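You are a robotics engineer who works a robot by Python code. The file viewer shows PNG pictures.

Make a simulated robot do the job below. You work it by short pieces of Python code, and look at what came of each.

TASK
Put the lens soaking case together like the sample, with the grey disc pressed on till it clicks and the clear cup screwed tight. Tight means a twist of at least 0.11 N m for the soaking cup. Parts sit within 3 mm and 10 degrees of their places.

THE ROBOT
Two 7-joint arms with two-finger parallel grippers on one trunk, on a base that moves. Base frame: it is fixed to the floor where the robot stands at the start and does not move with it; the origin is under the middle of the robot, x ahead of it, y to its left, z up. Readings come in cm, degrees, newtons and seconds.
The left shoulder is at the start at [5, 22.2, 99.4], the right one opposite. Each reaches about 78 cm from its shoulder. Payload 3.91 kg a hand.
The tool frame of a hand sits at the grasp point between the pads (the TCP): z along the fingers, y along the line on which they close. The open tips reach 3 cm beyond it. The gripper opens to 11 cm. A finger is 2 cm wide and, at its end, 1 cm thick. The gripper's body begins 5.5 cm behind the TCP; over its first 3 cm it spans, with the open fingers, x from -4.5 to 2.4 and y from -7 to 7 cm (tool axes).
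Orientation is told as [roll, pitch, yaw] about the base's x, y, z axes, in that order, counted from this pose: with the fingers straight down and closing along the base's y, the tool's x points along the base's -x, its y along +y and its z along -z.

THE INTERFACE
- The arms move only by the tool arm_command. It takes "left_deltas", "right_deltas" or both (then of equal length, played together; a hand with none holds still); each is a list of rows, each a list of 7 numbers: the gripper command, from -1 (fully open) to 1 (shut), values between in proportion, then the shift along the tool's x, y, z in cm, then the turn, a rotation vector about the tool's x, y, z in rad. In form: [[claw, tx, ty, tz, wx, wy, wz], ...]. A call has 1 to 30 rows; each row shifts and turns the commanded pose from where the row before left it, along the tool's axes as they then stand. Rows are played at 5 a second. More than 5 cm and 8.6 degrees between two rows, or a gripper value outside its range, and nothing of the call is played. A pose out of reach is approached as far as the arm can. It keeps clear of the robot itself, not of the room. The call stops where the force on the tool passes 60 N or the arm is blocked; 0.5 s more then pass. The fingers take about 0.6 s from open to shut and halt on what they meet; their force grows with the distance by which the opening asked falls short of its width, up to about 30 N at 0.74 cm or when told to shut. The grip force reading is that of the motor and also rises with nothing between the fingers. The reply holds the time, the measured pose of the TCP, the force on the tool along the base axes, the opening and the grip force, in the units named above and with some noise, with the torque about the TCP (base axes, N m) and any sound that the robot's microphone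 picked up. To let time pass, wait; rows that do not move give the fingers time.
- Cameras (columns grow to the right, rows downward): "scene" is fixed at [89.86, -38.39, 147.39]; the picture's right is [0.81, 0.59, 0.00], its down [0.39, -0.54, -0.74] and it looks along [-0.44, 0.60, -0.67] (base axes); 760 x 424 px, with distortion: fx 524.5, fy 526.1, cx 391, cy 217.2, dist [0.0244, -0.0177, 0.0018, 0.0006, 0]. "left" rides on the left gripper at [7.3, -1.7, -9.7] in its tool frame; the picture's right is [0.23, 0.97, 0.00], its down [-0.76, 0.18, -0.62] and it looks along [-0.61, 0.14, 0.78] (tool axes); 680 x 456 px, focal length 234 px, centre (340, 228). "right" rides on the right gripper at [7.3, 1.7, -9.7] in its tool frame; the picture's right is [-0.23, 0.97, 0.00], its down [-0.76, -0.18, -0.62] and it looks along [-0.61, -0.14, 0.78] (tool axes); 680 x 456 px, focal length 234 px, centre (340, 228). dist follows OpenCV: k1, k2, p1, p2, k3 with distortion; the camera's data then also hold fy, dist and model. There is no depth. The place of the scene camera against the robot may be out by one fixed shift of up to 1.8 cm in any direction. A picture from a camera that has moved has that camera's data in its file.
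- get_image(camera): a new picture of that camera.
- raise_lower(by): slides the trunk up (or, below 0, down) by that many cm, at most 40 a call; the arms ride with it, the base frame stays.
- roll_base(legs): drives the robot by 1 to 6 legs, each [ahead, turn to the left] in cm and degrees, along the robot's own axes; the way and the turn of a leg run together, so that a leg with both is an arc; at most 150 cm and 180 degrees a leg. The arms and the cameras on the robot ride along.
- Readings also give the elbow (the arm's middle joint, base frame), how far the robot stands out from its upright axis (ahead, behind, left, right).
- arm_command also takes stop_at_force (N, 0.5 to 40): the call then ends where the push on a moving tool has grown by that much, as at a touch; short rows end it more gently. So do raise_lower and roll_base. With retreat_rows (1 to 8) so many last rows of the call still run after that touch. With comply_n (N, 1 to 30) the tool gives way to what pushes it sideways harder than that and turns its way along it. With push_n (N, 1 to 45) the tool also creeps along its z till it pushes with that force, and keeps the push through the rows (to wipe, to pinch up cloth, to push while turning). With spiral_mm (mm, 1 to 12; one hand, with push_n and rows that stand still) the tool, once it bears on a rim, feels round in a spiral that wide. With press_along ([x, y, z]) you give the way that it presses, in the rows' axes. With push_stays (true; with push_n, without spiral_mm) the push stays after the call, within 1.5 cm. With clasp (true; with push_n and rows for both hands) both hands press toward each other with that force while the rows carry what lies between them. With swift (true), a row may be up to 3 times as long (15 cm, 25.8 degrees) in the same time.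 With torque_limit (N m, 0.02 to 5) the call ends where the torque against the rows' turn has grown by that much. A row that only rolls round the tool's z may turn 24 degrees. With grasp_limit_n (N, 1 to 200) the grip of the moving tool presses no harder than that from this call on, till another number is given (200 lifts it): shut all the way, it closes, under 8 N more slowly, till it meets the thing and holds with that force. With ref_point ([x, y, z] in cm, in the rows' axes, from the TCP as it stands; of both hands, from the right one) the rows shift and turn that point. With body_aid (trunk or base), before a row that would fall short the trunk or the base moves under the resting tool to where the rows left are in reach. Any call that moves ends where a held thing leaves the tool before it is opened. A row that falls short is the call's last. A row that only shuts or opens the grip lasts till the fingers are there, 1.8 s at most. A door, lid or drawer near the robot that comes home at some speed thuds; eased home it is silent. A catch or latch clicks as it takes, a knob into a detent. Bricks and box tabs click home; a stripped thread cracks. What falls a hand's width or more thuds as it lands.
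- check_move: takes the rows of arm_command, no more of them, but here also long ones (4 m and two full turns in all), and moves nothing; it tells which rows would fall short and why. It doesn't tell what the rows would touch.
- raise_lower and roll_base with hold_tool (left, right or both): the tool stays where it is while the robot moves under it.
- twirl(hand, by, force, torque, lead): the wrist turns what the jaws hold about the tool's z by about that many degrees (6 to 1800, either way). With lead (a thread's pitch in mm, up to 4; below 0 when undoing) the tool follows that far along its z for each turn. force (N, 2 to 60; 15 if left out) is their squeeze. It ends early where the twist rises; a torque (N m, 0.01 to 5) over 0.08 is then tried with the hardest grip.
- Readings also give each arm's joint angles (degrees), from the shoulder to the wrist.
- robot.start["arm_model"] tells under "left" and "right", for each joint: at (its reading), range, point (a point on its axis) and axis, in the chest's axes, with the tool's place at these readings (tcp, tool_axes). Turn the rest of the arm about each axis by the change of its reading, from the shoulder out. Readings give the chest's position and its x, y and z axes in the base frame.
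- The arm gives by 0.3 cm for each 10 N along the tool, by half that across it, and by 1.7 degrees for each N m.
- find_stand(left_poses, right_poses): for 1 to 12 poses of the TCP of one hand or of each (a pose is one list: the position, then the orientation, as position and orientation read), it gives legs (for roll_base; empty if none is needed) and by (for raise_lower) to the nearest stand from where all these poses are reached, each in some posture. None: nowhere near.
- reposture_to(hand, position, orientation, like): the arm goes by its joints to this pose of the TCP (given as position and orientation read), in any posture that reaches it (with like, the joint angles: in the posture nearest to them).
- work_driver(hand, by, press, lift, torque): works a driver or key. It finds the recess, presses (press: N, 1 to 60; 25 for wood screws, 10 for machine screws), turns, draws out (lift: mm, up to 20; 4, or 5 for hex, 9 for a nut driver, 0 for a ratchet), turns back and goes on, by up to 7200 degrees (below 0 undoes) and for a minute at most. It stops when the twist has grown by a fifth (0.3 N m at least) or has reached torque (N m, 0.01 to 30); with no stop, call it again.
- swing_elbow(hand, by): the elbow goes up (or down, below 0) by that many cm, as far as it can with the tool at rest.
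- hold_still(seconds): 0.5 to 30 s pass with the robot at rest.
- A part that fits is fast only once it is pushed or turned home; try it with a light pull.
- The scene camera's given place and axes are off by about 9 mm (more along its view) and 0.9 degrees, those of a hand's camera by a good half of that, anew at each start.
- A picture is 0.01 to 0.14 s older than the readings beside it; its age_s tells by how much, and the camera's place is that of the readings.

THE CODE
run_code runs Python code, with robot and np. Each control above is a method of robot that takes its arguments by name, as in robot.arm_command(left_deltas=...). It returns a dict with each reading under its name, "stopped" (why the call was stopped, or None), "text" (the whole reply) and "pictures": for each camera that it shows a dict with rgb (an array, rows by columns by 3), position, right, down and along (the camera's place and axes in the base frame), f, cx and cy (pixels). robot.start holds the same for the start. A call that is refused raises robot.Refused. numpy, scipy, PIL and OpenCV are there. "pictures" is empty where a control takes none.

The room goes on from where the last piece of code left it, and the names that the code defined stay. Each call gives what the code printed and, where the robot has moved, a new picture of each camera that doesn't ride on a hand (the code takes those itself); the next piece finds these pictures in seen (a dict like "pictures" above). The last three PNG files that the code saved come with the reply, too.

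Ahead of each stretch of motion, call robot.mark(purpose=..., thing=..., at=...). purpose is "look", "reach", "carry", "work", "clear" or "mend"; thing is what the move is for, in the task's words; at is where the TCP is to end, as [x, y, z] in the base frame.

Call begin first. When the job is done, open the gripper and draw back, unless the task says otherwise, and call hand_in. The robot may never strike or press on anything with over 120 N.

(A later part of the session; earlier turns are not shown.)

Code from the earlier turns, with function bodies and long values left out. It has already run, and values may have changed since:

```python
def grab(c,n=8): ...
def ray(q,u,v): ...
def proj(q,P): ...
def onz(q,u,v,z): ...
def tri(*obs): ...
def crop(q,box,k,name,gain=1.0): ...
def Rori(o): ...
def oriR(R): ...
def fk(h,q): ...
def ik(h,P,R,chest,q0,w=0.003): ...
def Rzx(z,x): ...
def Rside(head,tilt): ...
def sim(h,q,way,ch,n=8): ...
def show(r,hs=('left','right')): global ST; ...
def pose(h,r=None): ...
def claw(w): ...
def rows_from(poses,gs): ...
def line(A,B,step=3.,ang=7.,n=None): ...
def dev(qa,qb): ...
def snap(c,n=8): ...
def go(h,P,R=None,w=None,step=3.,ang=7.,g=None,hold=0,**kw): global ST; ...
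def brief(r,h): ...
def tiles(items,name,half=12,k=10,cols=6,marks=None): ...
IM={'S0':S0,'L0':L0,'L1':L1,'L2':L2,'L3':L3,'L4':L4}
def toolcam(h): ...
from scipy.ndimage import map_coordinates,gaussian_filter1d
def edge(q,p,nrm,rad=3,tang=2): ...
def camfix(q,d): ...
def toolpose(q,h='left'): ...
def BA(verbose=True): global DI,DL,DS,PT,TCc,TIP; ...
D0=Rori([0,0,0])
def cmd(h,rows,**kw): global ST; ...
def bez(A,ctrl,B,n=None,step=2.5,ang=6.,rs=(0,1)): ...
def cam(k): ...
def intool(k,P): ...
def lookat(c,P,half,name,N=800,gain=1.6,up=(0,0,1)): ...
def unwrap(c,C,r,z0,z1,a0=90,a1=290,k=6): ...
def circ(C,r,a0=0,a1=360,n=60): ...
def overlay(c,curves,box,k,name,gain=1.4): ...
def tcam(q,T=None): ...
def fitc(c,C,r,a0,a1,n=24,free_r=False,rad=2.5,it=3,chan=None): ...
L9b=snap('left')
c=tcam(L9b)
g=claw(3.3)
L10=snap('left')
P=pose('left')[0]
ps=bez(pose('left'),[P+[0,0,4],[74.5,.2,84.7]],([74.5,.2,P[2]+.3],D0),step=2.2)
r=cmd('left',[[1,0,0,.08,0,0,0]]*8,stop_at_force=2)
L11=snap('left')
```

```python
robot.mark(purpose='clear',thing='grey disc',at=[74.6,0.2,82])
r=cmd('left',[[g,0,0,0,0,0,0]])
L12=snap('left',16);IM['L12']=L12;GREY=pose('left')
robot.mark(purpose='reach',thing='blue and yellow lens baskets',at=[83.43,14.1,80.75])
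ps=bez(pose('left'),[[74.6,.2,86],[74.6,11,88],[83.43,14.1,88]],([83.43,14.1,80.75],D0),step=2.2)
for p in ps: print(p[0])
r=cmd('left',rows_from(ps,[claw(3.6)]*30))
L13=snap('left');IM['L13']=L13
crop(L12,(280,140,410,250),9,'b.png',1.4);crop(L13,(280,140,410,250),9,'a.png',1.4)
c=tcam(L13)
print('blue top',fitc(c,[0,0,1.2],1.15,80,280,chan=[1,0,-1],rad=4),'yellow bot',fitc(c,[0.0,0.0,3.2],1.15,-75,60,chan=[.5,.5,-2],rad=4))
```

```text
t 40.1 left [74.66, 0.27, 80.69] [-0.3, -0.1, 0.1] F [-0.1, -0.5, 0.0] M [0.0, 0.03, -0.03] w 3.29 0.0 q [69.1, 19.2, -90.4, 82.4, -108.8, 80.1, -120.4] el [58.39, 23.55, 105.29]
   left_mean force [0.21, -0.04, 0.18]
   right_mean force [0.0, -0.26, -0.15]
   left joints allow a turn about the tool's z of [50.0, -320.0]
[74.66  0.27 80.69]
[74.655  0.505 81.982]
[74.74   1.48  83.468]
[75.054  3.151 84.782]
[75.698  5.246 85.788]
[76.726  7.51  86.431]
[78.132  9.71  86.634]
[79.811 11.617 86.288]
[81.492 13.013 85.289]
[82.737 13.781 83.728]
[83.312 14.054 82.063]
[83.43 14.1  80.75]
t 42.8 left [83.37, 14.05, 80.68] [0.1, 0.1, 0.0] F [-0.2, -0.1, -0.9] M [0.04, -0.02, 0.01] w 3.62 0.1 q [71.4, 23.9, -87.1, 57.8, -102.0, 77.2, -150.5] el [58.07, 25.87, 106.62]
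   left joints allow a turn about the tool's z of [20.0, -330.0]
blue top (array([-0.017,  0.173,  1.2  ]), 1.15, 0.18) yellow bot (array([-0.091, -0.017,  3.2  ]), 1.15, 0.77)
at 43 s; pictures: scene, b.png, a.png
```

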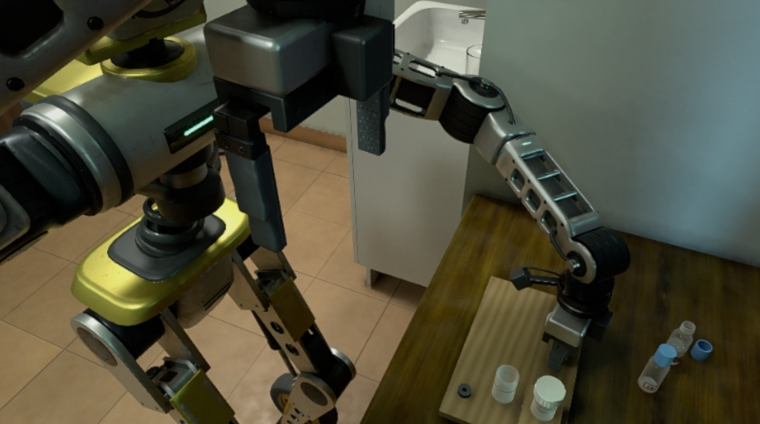

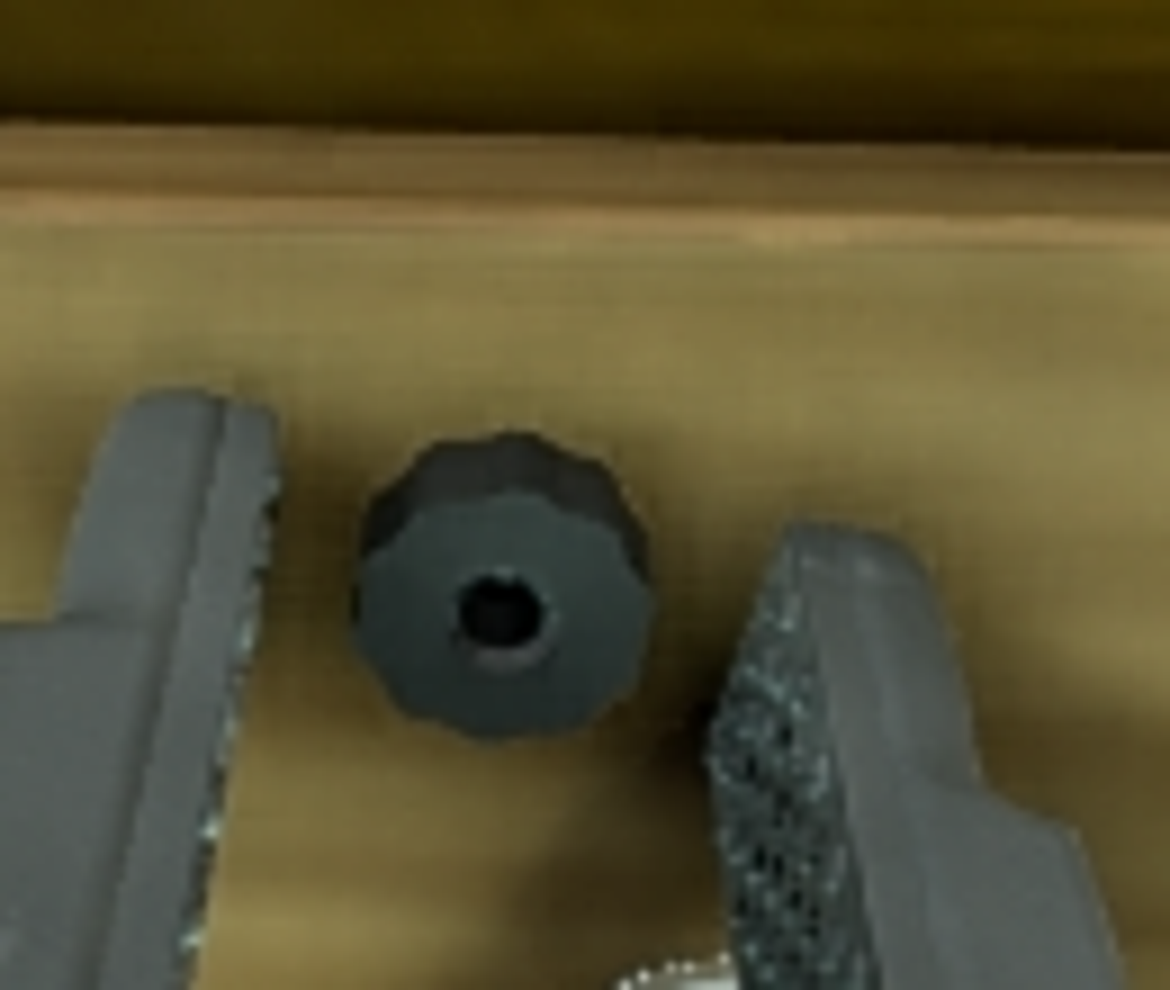

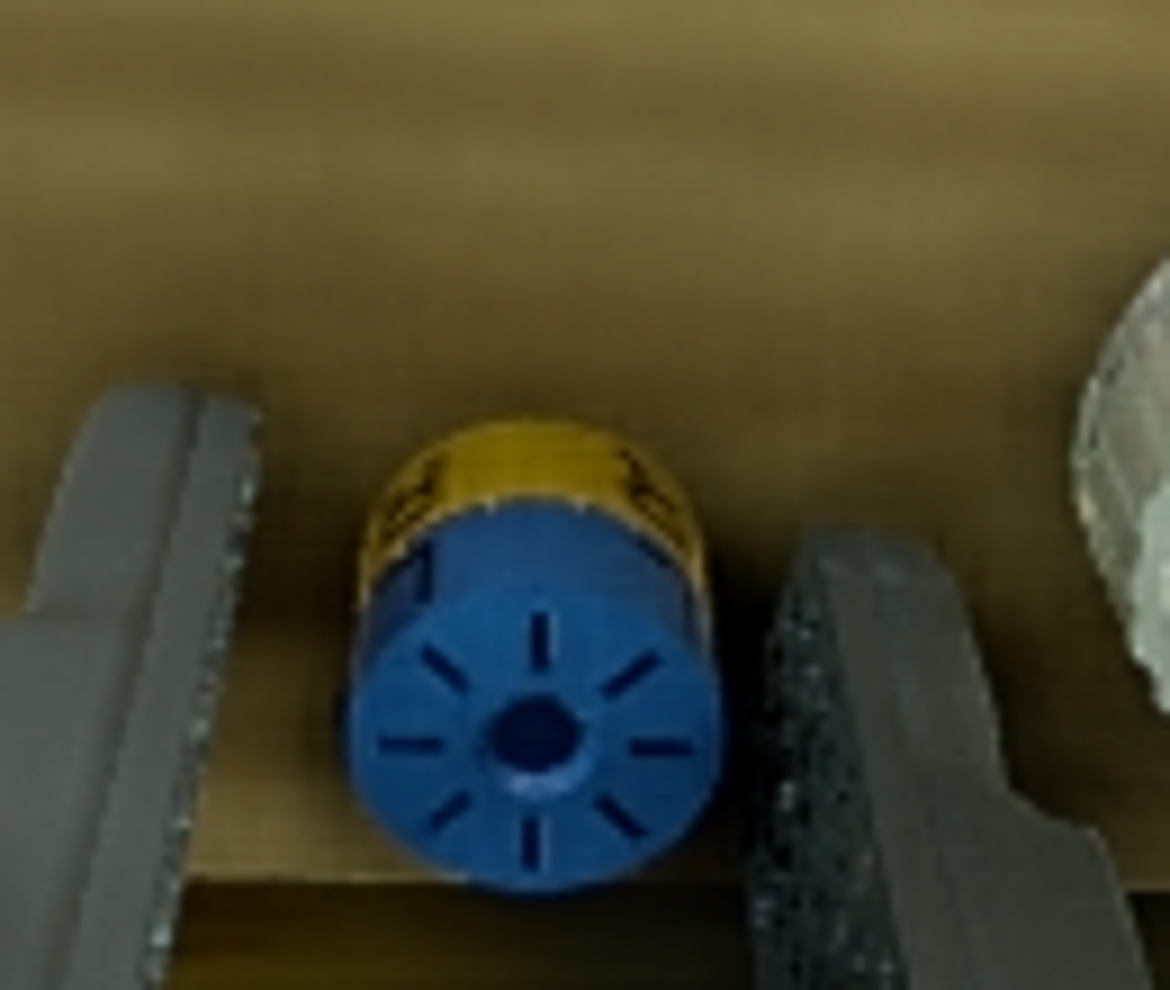

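```python
r=cmd('left',[[claw(3.6),-.02,.18,0,0,0,0],[1,0,0,0,0,0,0]])
L14=snap('left');c=tcam(L14)
def pairfit(c):
    print('blue top',fitc(c,[0,0,1.2],1.15,100,260,chan=[1,0,-1]),'blue bot',fitc(c,[0,0,2.2],1.15,-75,60,chan=[1,0,-1]),'yellow bot',fitc(c,[0.0,0.0,3.2],1.15,-60,50,chan=[.5,.5,-2]))
pairfit(c)
crop(L14,(280,140,410,250),9,'a.png',1.4)
```

```text
t 43.9 left [83.55, 14.27, 80.85] [0.1, 0.1, 0.1] F [0.7, 0.4, 0.3] M [0.02, 0.0, -0.01] w 2.22 14.4 q [71.4, 24.1, -87.1, 57.8, -102.0, 77.2, -150.7] el [58.24, 26.27, 106.63]
   left joints allow a turn about the tool's z of [20.0, -330.0]
blue top (array([-0.019,  0.009,  1.2  ]), 1.15, 0.08) blue bot (array([ 0.01 , -0.016,  2.2  ]), 1.15, 0.1) yellow bot (array([-0.012,  0.002,  3.2  ]), 1.15, 0.24)
at 44 s; pictures: scene, a.png
```

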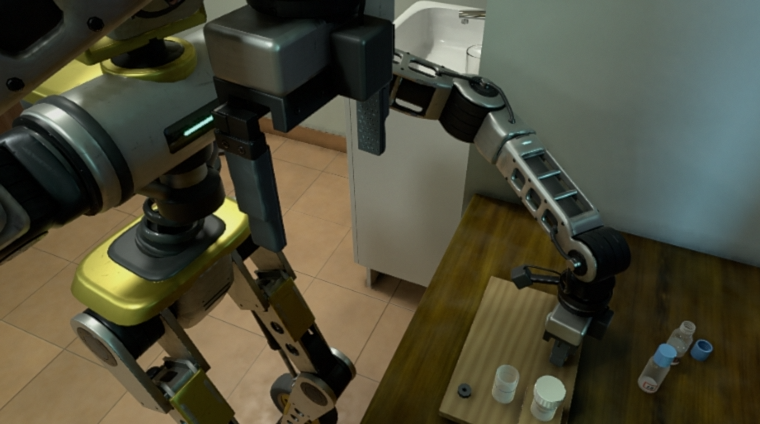

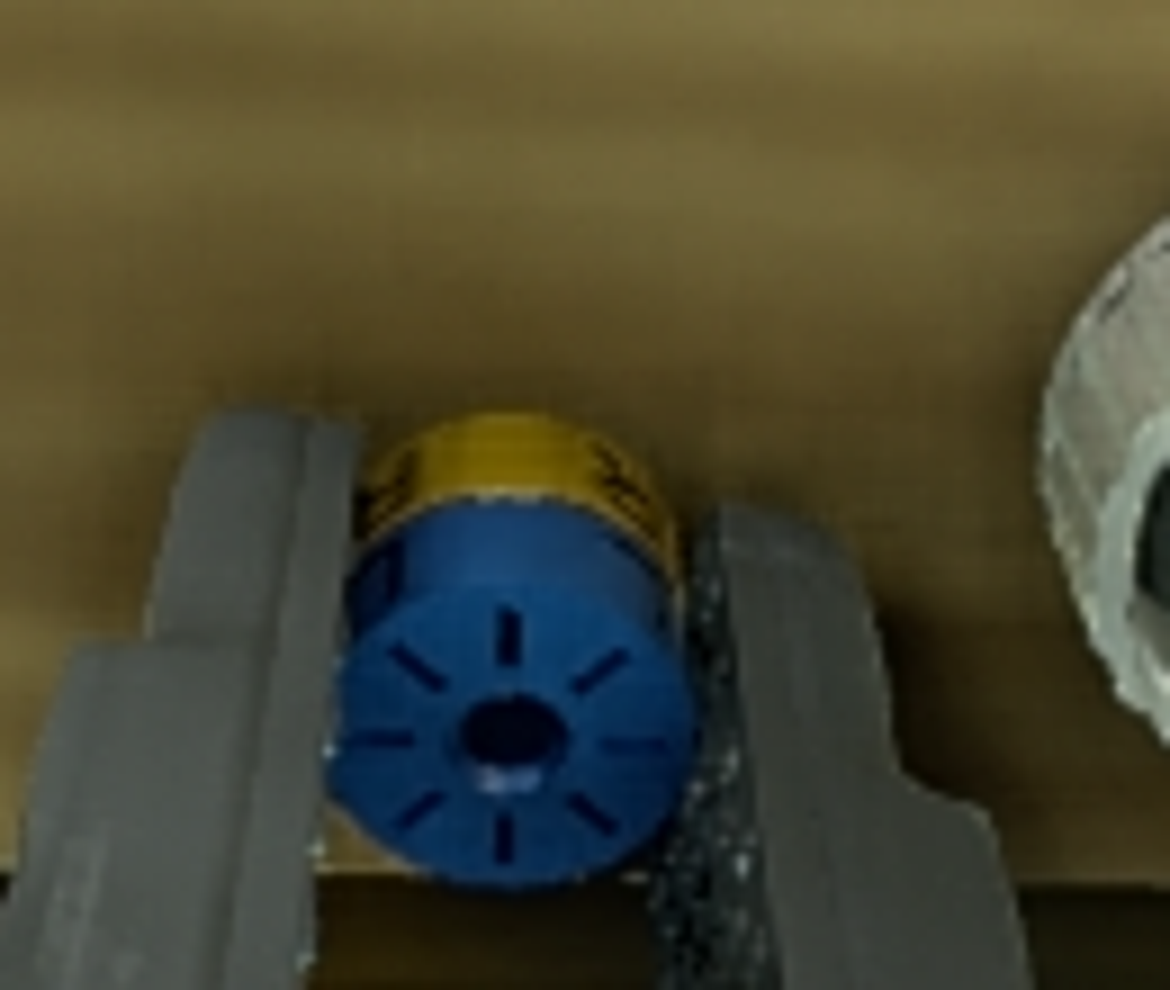

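```python
robot.mark(purpose='carry',thing='blue and yellow lens baskets',at=[74.6,0.2,81.5])
r=cmd('left',[[1,0,0,-.3,0,0,0],[1,0,0,-.6,0,0,0]])
q=snap('left',3);yb=fitc(tcam(q),[0.0,0.0,3.2],1.15,-60,50,chan=[.5,.5,-2]);print(yb)
crop(q,(280,140,410,250),6,'b.png',1.4)
assert abs(yb[0][0])<.08 and yb[2]<.5
ps=bez(pose('left'),[[83.4,14.2,86],[75,12,88.5],[74.6,.2,87.5]],([74.6,.2,82.9],D0),step=2.2)
for p in ps: print(p[0])
r=cmd('left',rows_from(ps,[1]*30))
L15=snap('left',16);c=tcam(L15);pairfit(c)
crop(L15,(280,140,410,250),9,'a.png',1.4)
```

```text
t 44.7 left [83.33, 14.36, 81.76] [0.1, 0.1, 0.0] F [-0.8, -0.3, -0.1] M [0.01, 0.01, 0.0] w 2.22 15.1 q [72.3, 24.9, -86.9, 59.2, -101.7, 78.2, -150.2] el [57.99, 26.44, 107.27]
   left joints allow a turn about the tool's z of [20.0, -330.0]
(array([-0.033, -0.029,  3.2  ]), 1.15, 0.18)
[83.33 14.36 81.76]
[83.046 14.21  83.078]
[82.005 13.649 84.524]
[80.457 12.513 85.712]
[78.789 10.806 86.511]
[77.284  8.662 86.883]
[76.099  6.297 86.826]
[75.283  3.962 86.351]
[74.814  1.938 85.463]
[74.628  0.585 84.194]
[74.6  0.2 82.9]
t 47.1 left [74.58, -0.06, 82.76] [0.1, 0.1, 0.1] F [0.1, 0.4, 0.1] M [-0.03, 0.0, 0.03] w 2.22 14.3 q [71.3, 19.2, -90.0, 84.1, -107.0, 82.4, -119.3] el [59.23, 23.71, 106.51]
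   left joints allow a turn about the tool's z of [50.0, -320.0]
blue top (array([ 0.   , -0.006,  1.2  ]), 1.15, 0.11) blue bot (array([ 0.005, -0.01 ,  2.2  ]), 1.15, 0.17) yellow bot (array([-0.031, -0.029,  3.2  ]), 1.15, 0.14)
at 47 s; pictures: scene, b.png, a.png
```

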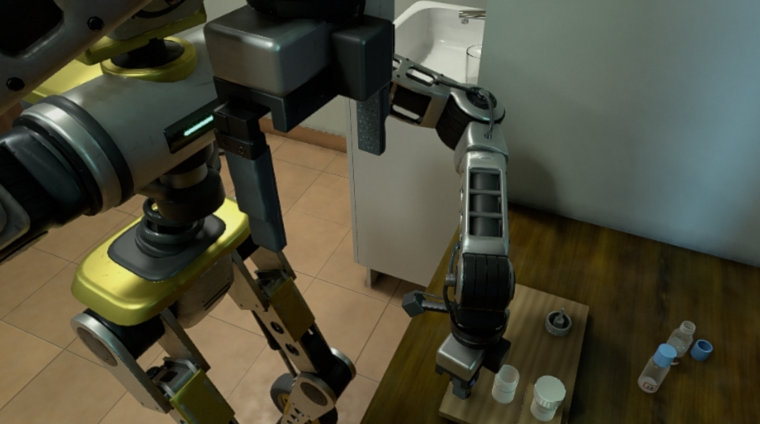

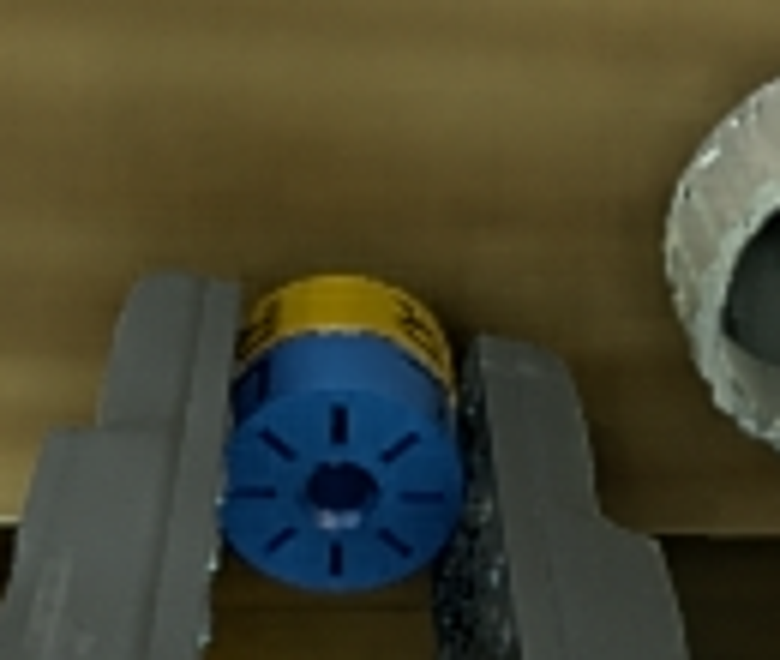

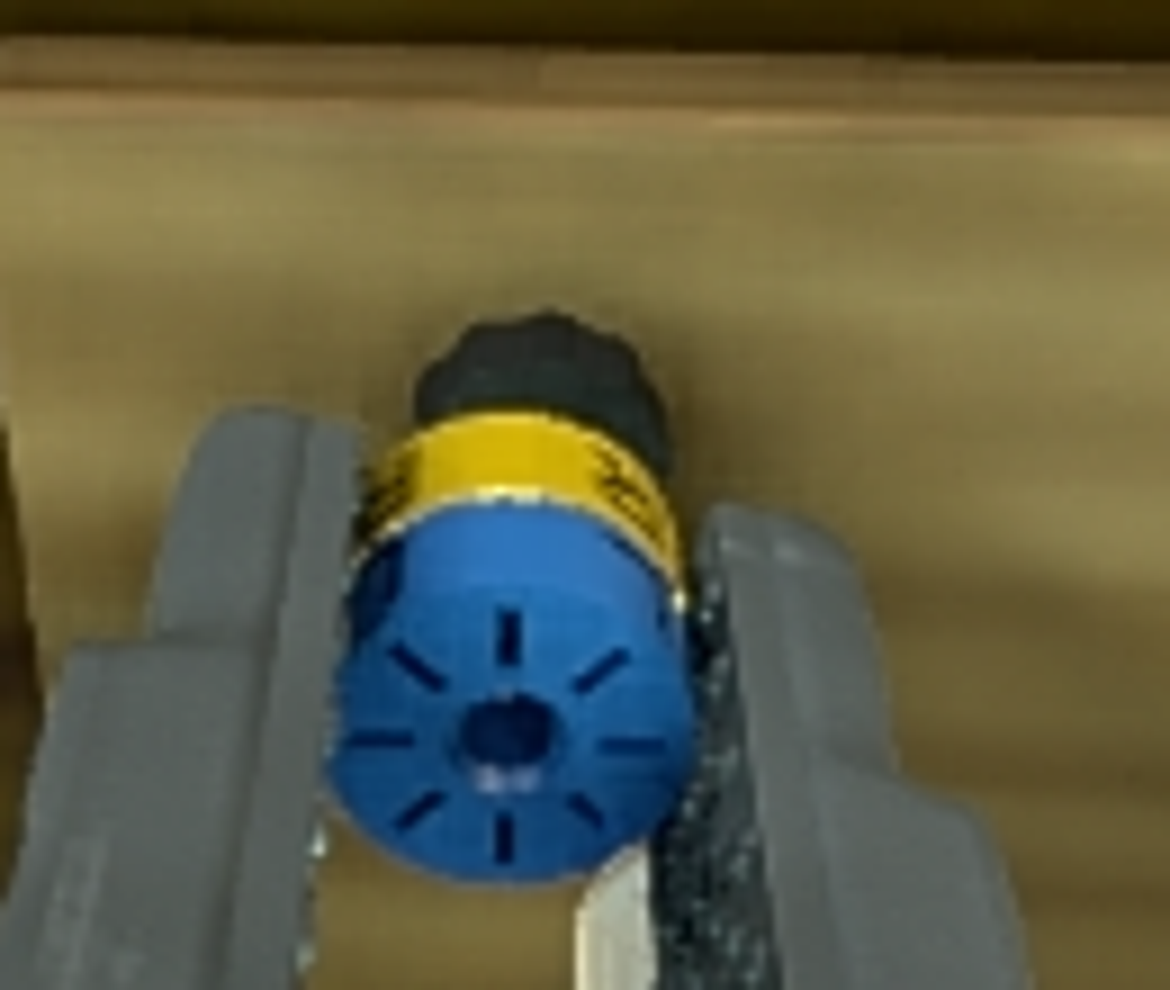

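```python
c12=tcam(L12)
gt=fitc(c12,[0.05,-.05,2.36],.96,80,280,n=60,free_r=True);gb=fitc(c12,[0.05,-.05,3.12],.96,-85,59,n=60);print(gt,fitc(c12,[0.05,-.05,2.36],.96,77,257,n=60),gb, onz(TCc,335.4,208.3,2.36))
def samp(c,X):
    uv=proj(c,X);return map_coordinates(c['rgb'][...,0].astype(np.float32),[uv[:,1],uv[:,0]],order=1)
def greyoff(q,zb):
    a,rr=np.meshgrid(np.radians(np.linspace(-65,40,50)),np.linspace(.85,1.15,12));X=np.stack([rr*np.cos(a),rr*np.sin(a),0*a],-1).reshape(-1,3)
    t=samp(c12,X+gb[0]);c=tcam(q);best=[]
    from scipy.optimize import minimize
    f=lambda d:-np.corrcoef(t,samp(c,X+[d[0],d[1],zb]))[0,1]
    d0=min([(x,y) for x in np.arange(-.3,.31,.06) for y in np.arange(-.42,.43,.06)],key=f);o=minimize(f,np.array(d0)+.001,method='Powell');return o.x,o.fun
print(toolpose(L15)[0],toolpose(L12)[0],toolpose(L14)[0])
for zb in (5.2,5.3): print(zb,greyoff(L15,zb))
```

```text
(array([ 0.09 , -0.048,  2.36 ]), 0.964, 0.3) (array([ 0.085, -0.053,  2.36 ]), 0.96, 0.29) (array([ 0.119, -0.088,  3.12 ]), 0.96, 0.28) [ 0.129 -0.074  2.36 ]
[74.502 -0.063 82.772] [74.569  0.42  80.797] [83.385 14.26  80.881]
5.2 (array([0.031, 0.194]), np.float64(-0.9780933008555096))
5.3 (array([-0.014,  0.206]), np.float64(-0.9778216881068039))
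at 47 s; pictures: none, as the robot has not moved
```

```python
r=cmd('left',[[1,.02,.15,.4,0,0,0],[1,.01,.075,.4,0,0,0],[1,0,0,.25,0,0,0]])
L16=snap('left',16);print(toolpose(L16)[0])
for zb in (4.05,4.15): print(zb,greyoff(L16,zb))
crop(L16,(280,140,410,250),9,'a.png',1.4)
```

```text
t 48.0 left [74.6, 0.37, 81.72] [0.1, 0.1, 0.1] F [-0.6, -0.1, 0.1] M [-0.02, 0.02, -0.01] w 2.22 14.9 q [70.4, 19.4, -90.5, 83.6, -107.7, 81.2, -119.7] el [58.82, 23.94, 105.74]
   left joints allow a turn about the tool's z of [50.0, -320.0]
[74.568  0.401 81.845]
4.05 (array([ 0.073, -0.136]), np.float64(-0.9571332151911266))
4.15 (array([ 0.023, -0.125]), np.float64(-0.9596985394495021))
at 48 s; pictures: scene, a.png
```

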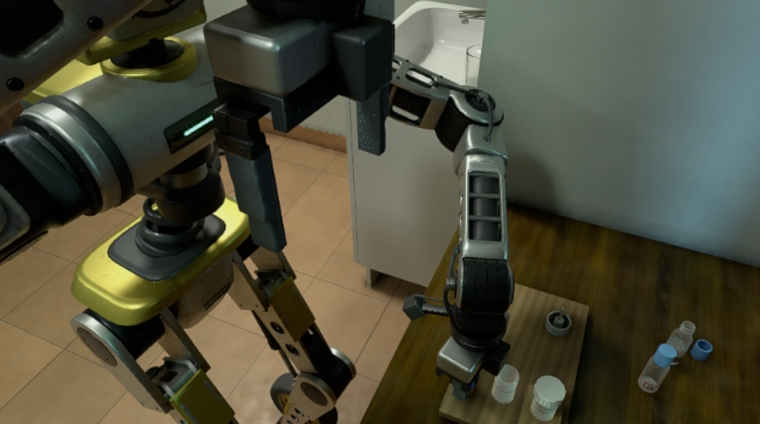

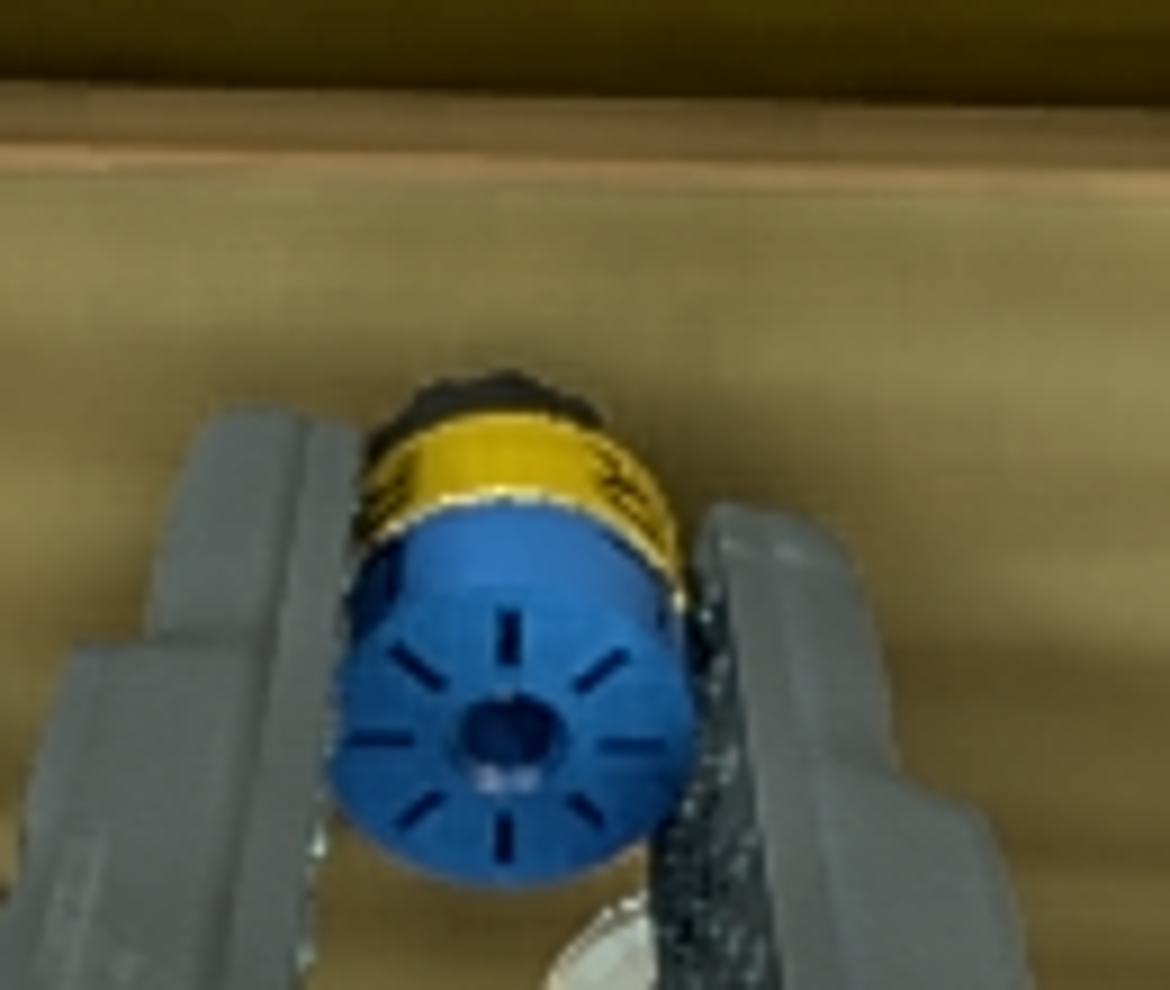

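```python
r=cmd('left',[[1,.01,-.085,.05,0,0,0]]+[[1,0,0,.05,0,0,0]]*8,stop_at_force=2)
L17=snap('left',16);print(toolpose(L17)[0])
for zb in (3.92,4.0): print(zb,greyoff(L17,zb))
pairfit(tcam(L17))
crop(L17,(280,140,410,250),9,'a.png',1.4)
```

```text
t 49.8 left [74.67, 0.34, 81.52] [0.1, 0.1, 0.1] F [-0.5, -0.3, -0.6] M [0.01, 0.0, -0.01] w 2.22 14.8 q [70.3, 19.3, -90.6, 83.2, -107.7, 81.0, -120.0] el [59.05, 24.04, 105.6]
   left joints allow a turn about the tool's z of [50.0, -320.0]
   stopped in row 7 (left hand) the force on the tool changed by as much as was asked; the commanded pose now lies on the row's line, as far along as the tool got
  STOP stopped in row 7 (left hand): the force on the tool changed by as much as was asked; the commanded pose now lies on the row's line, as far along as the tool got
[74.594  0.277 81.632]
3.92 (array([ 0.128, -0.176]), np.float64(-0.9479663476246908))
4.0 (array([ 0.088, -0.169]), np.float64(-0.9495740310105556))
blue top (array([-0.009, -0.006,  1.2  ]), 1.15, 0.1) blue bot (array([-0.003, -0.023,  2.2  ]), 1.15, 0.2) yellow bot (array([-0.033, -0.015,  3.2  ]), 1.15, 0.15)
at 50 s; pictures: scene, a.png
```

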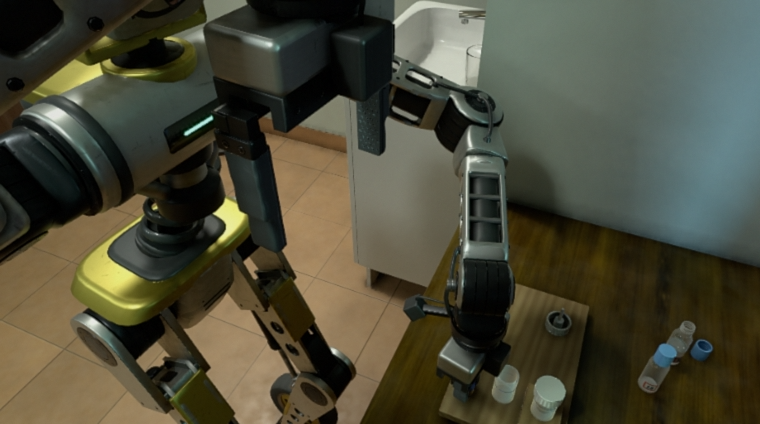

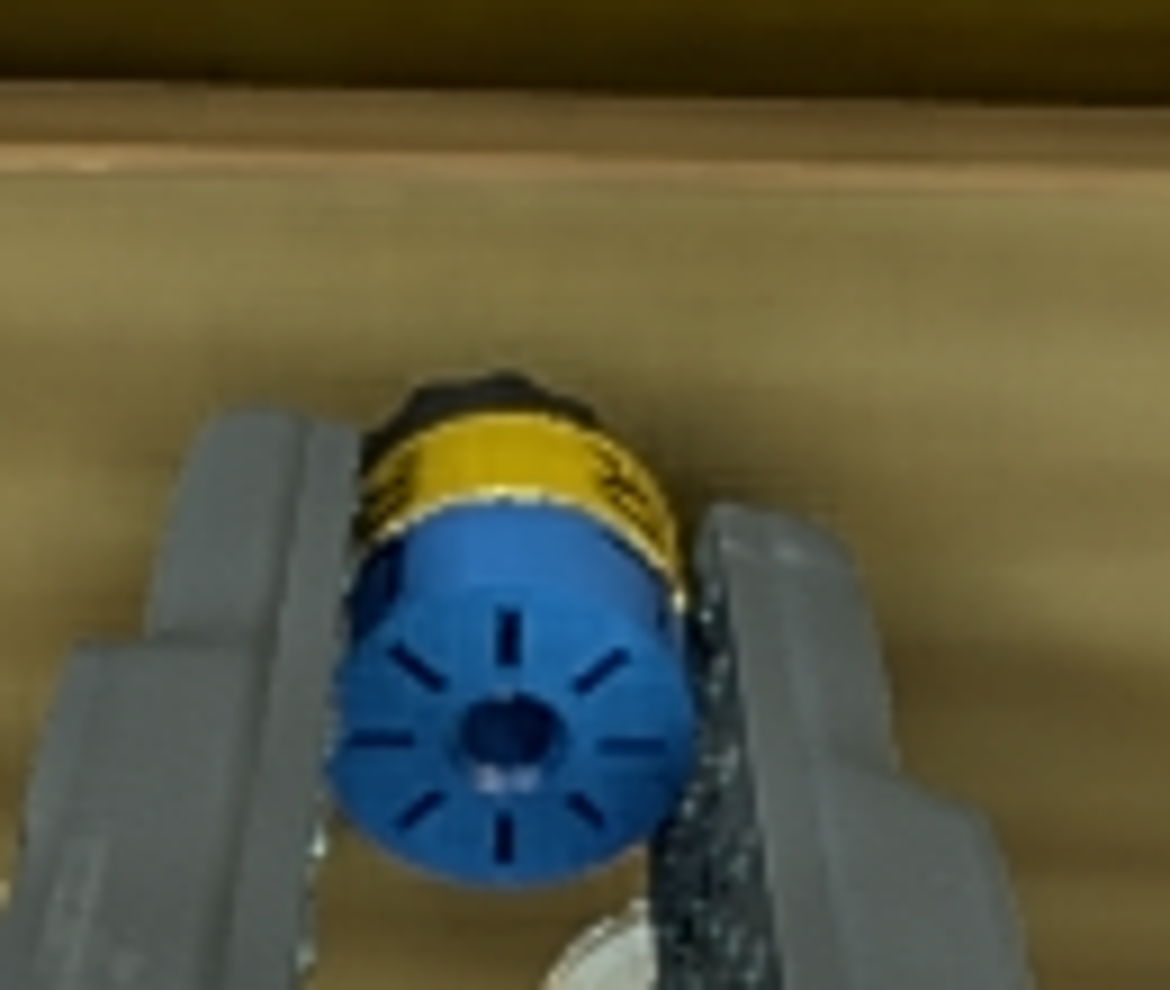

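```python
r=cmd('left',[[1,.09,-.135,-.04,0,0,0],[1,0,0,0.02,0,0,0]])
L18=snap('left',16);print(toolpose(L18)[0],r['chest position'],r['robot x, y, heading'])
for zb in (3.92,4.0): print(zb,greyoff(L18,zb))
crop(L18,(280,140,410,250),9,'a.png',1.4)
```

```text
t 50.4 left [74.6, 0.15, 81.58] [0.1, 0.1, 0.1] F [0.3, 0.6, -0.2] M [0.02, 0.0, -0.02] w 2.22 14.5 q [70.3, 19.1, -90.6, 83.1, -107.8, 81.0, -119.8] el [58.6, 23.52, 105.83]
   left joints allow a turn about the tool's z of [50.0, -320.0]
[74.499  0.15  81.602] [29.67, -9.27, 115.42] [29.89, -9.29, 5.5]
3.92 (array([ 0.106, -0.037]), np.float64(-0.9358422566898925))
4.0 (array([ 0.067, -0.029]), np.float64(-0.9364632852017337))
at 50 s; pictures: scene, a.png
```

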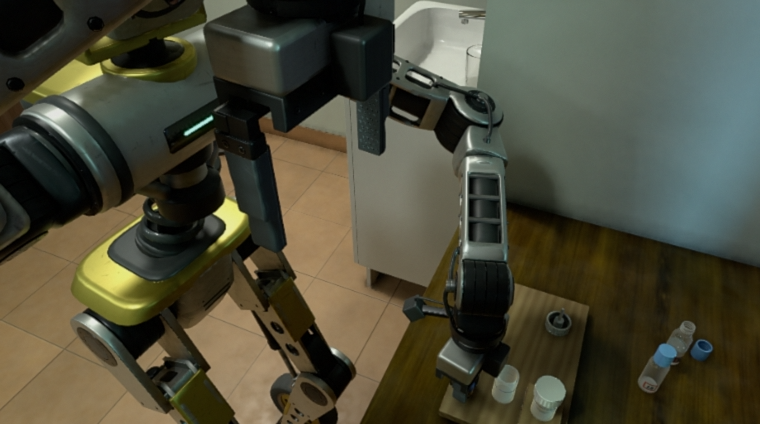

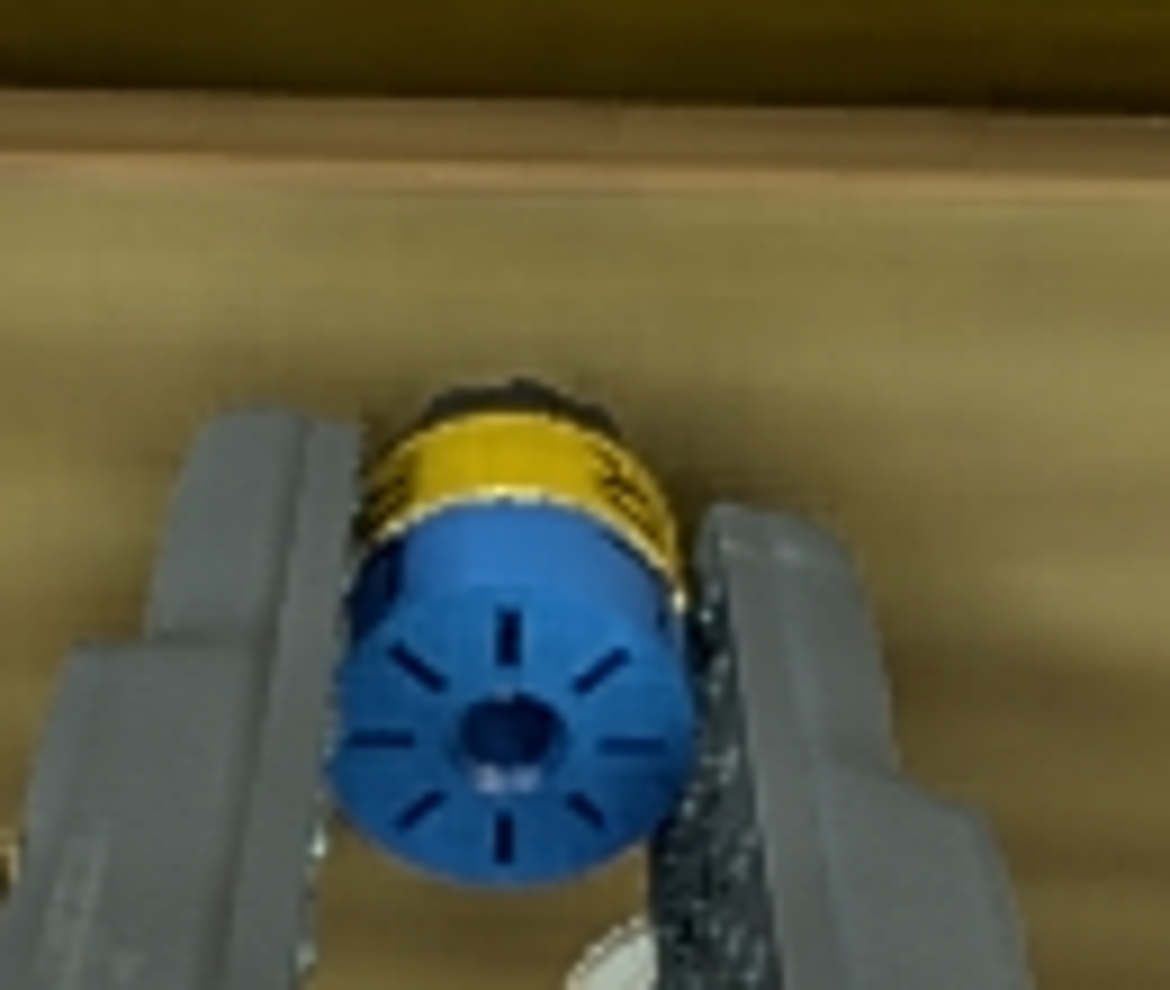

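```python
def samp(c,X):
    uv=proj(c,X);a=c['rgb'].astype(np.float32);img=a[...,2]*0+np.minimum(a[...,0],a[...,2]*1.6)
    return map_coordinates(img,[uv[:,1],uv[:,0]],order=1)
for zb in (3.95,4.0,4.05): print(zb,greyoff(L18,zb))
overlay(tcam(L18),[circ([0,0,3.2],1.15,-90,90,30),circ([0,0,4.0],1.0,-90,90,30),circ([0,0,1.2],1.15)],(310,170,362,242),14,'a.png')
overlay(tcam(L12),[circ([.1,-.07,3.12],1.,-90,90,30),circ([.1,-.07,2.34],1.0),circ([.1,-.07,2.34],.36,n=20)],(310,180,362,230),14,'b.png',2)
```

```text
3.95 (array([ 0.068, -0.032]), np.float64(-0.9360817813471365))
4.0 (array([ 0.043, -0.027]), np.float64(-0.9366263483210021))
4.05 (array([ 0.019, -0.021]), np.float64(-0.9371085255429333))
at 50 s; pictures: a.png, b.png
```

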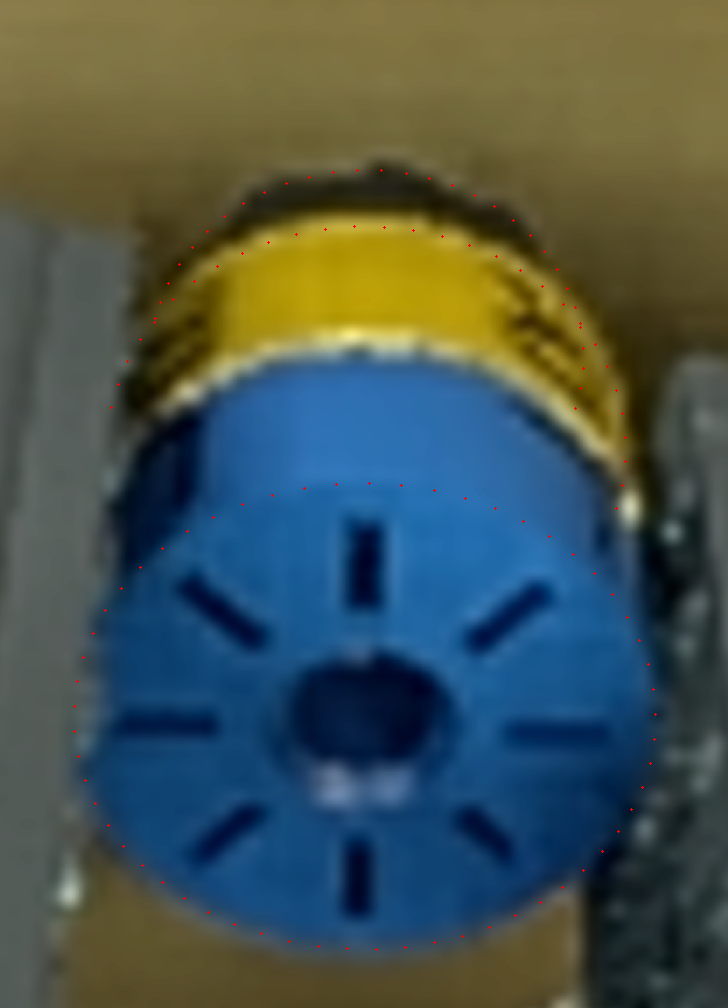

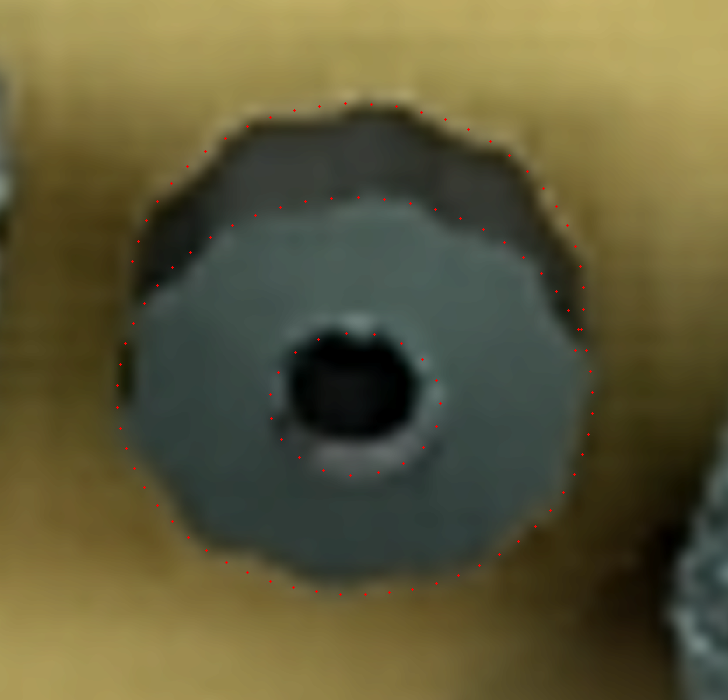

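```python
robot.mark(purpose='clear',thing='blue and yellow lens baskets',at=[74.6,0.15,84])
g=claw(4.2)
r=cmd('left',[[g,0,0,0,0,0,0]])
L19=snap('left',16);IM['L19']=L19;pairfit(tcam(L19));print(greyoff(L19,4.0),toolpose(L19)[0])
crop(L19,(280,140,410,250),8,'b.png',1.4)
c=cam('L8');print('cap rim',fitc(c,[81,19.2,78.95],1.9,80,280,free_r=True,n=60))
robot.mark(purpose='reach',thing='white cap with stem',at=[81.02,19.2,80.8])
ps=bez(pose('left'),[[74.6,.15,89],[74.6,11,89],[81.02,19.2,90]],([81.02,19.2,83.0],D0),step=2.2)
ps+=line(ps[-1],([81.02,19.2,80.85],D0),n=2)[1:]
for p in ps: print(p[0])
```

```text
t 51.0 left [74.6, 0.15, 81.58] [0.1, 0.1, 0.1] F [0.3, -0.8, 0.0] M [0.0, -0.02, 0.01] w 4.2 0.0 q [70.3, 19.1, -90.6, 83.1, -107.8, 81.0, -119.8] el [58.6, 23.52, 105.83]
   left_mean force [-0.14, -0.18, -0.21]
   right_mean force [0.3, 0.29, -0.07]
   left joints allow a turn about the tool's z of [50.0, -320.0]
blue top (array([-0.01 , -0.006,  1.2  ]), 1.15, 0.13) blue bot (array([ 0.01 , -0.008,  2.2  ]), 1.15, 0.05) yellow bot (array([-0.033, -0.01 ,  3.2  ]), 1.15, 0.15)
(array([ 0.041, -0.023]), np.float64(-0.932501184656116)) [74.499  0.14  81.602]
cap rim (array([81.137, 19.365, 78.95 ]), 1.936, 0.45)
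[74.6   0.15 81.58]
[74.602  0.274 82.816]
[74.631  0.863 84.342]
[74.751  2.142 85.822]
[75.027  4.011 86.983]
[75.481  6.229 87.781]
[76.113  8.612 88.259]
[76.904 11.027 88.444]
[77.824 13.361 88.335]
[78.817 15.502 87.89 ]
[79.787 17.299 87.029]
[80.553 18.535 85.721]
[80.937 19.09  84.234]
[81.02 19.2  83.  ]
[81.02  19.2   81.925]
[81.02 19.2  80.85]
at 51 s; pictures: scene, b.png
```

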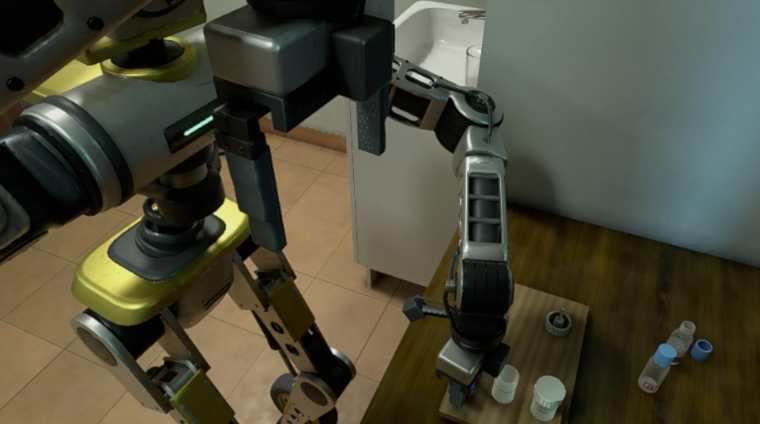

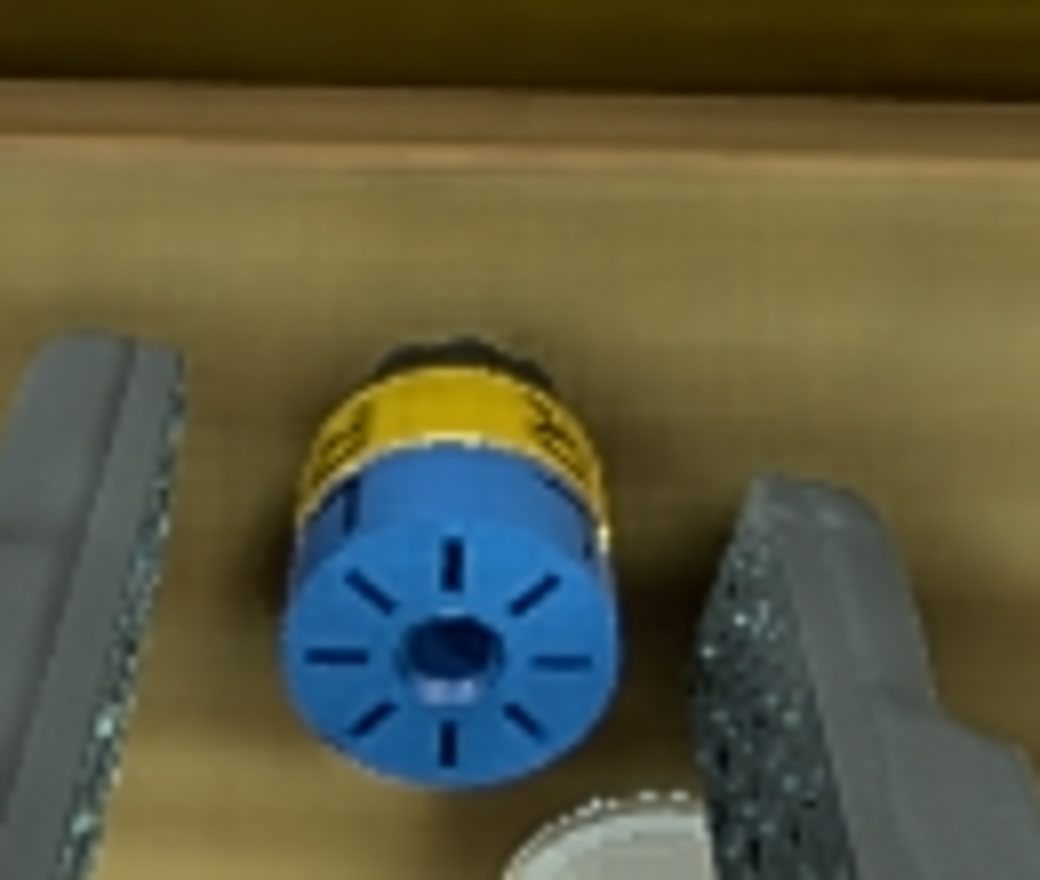

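```python
STACK=np.array([74.56,0.15,80.37])
R60=Rori([0,0,60])
ps=bez(pose('left'),[[74.6,.15,89],[74.6,11,89],[81.05,19.2,90]],([81.05,19.2,83.0],R60),n=14,rs=(.15,1))
ps+=line(ps[-1],([81.05,19.2,80.85],R60),n=2)[1:]
r=cmd('left',rows_from(ps,[claw(5.6)]*30))
L20=snap('left');IM['L20']=L20
crop(L20,(270,150,410,290),7,'a.png',1.4)
c=tcam(L20);print('rim',fitc(c,[0,0,1.8],1.93,80,280,free_r=True,n=60,rad=4),'base',fitc(c,[0,0,3.3],1.93,-80,60,n=60,rad=4))
```

```text
t 54.7 left [80.98, 19.13, 80.83] [-0.4, 0.1, 59.7] F [0.1, 0.9, -0.4] M [-0.03, -0.01, 0.01] w 5.64 0.1 q [68.8, 33.9, -83.6, 66.5, -103.8, 77.8, -92.8] el [55.28, 30.41, 105.96]
   left joints allow a turn about the tool's z of [80.0, -270.0]
rim (array([-0.07 ,  0.093,  1.8  ]), 1.907, 0.29) base (array([-0.099,  0.098,  3.3  ]), 1.93, 0.14)
at 55 s; pictures: scene, a.png
```

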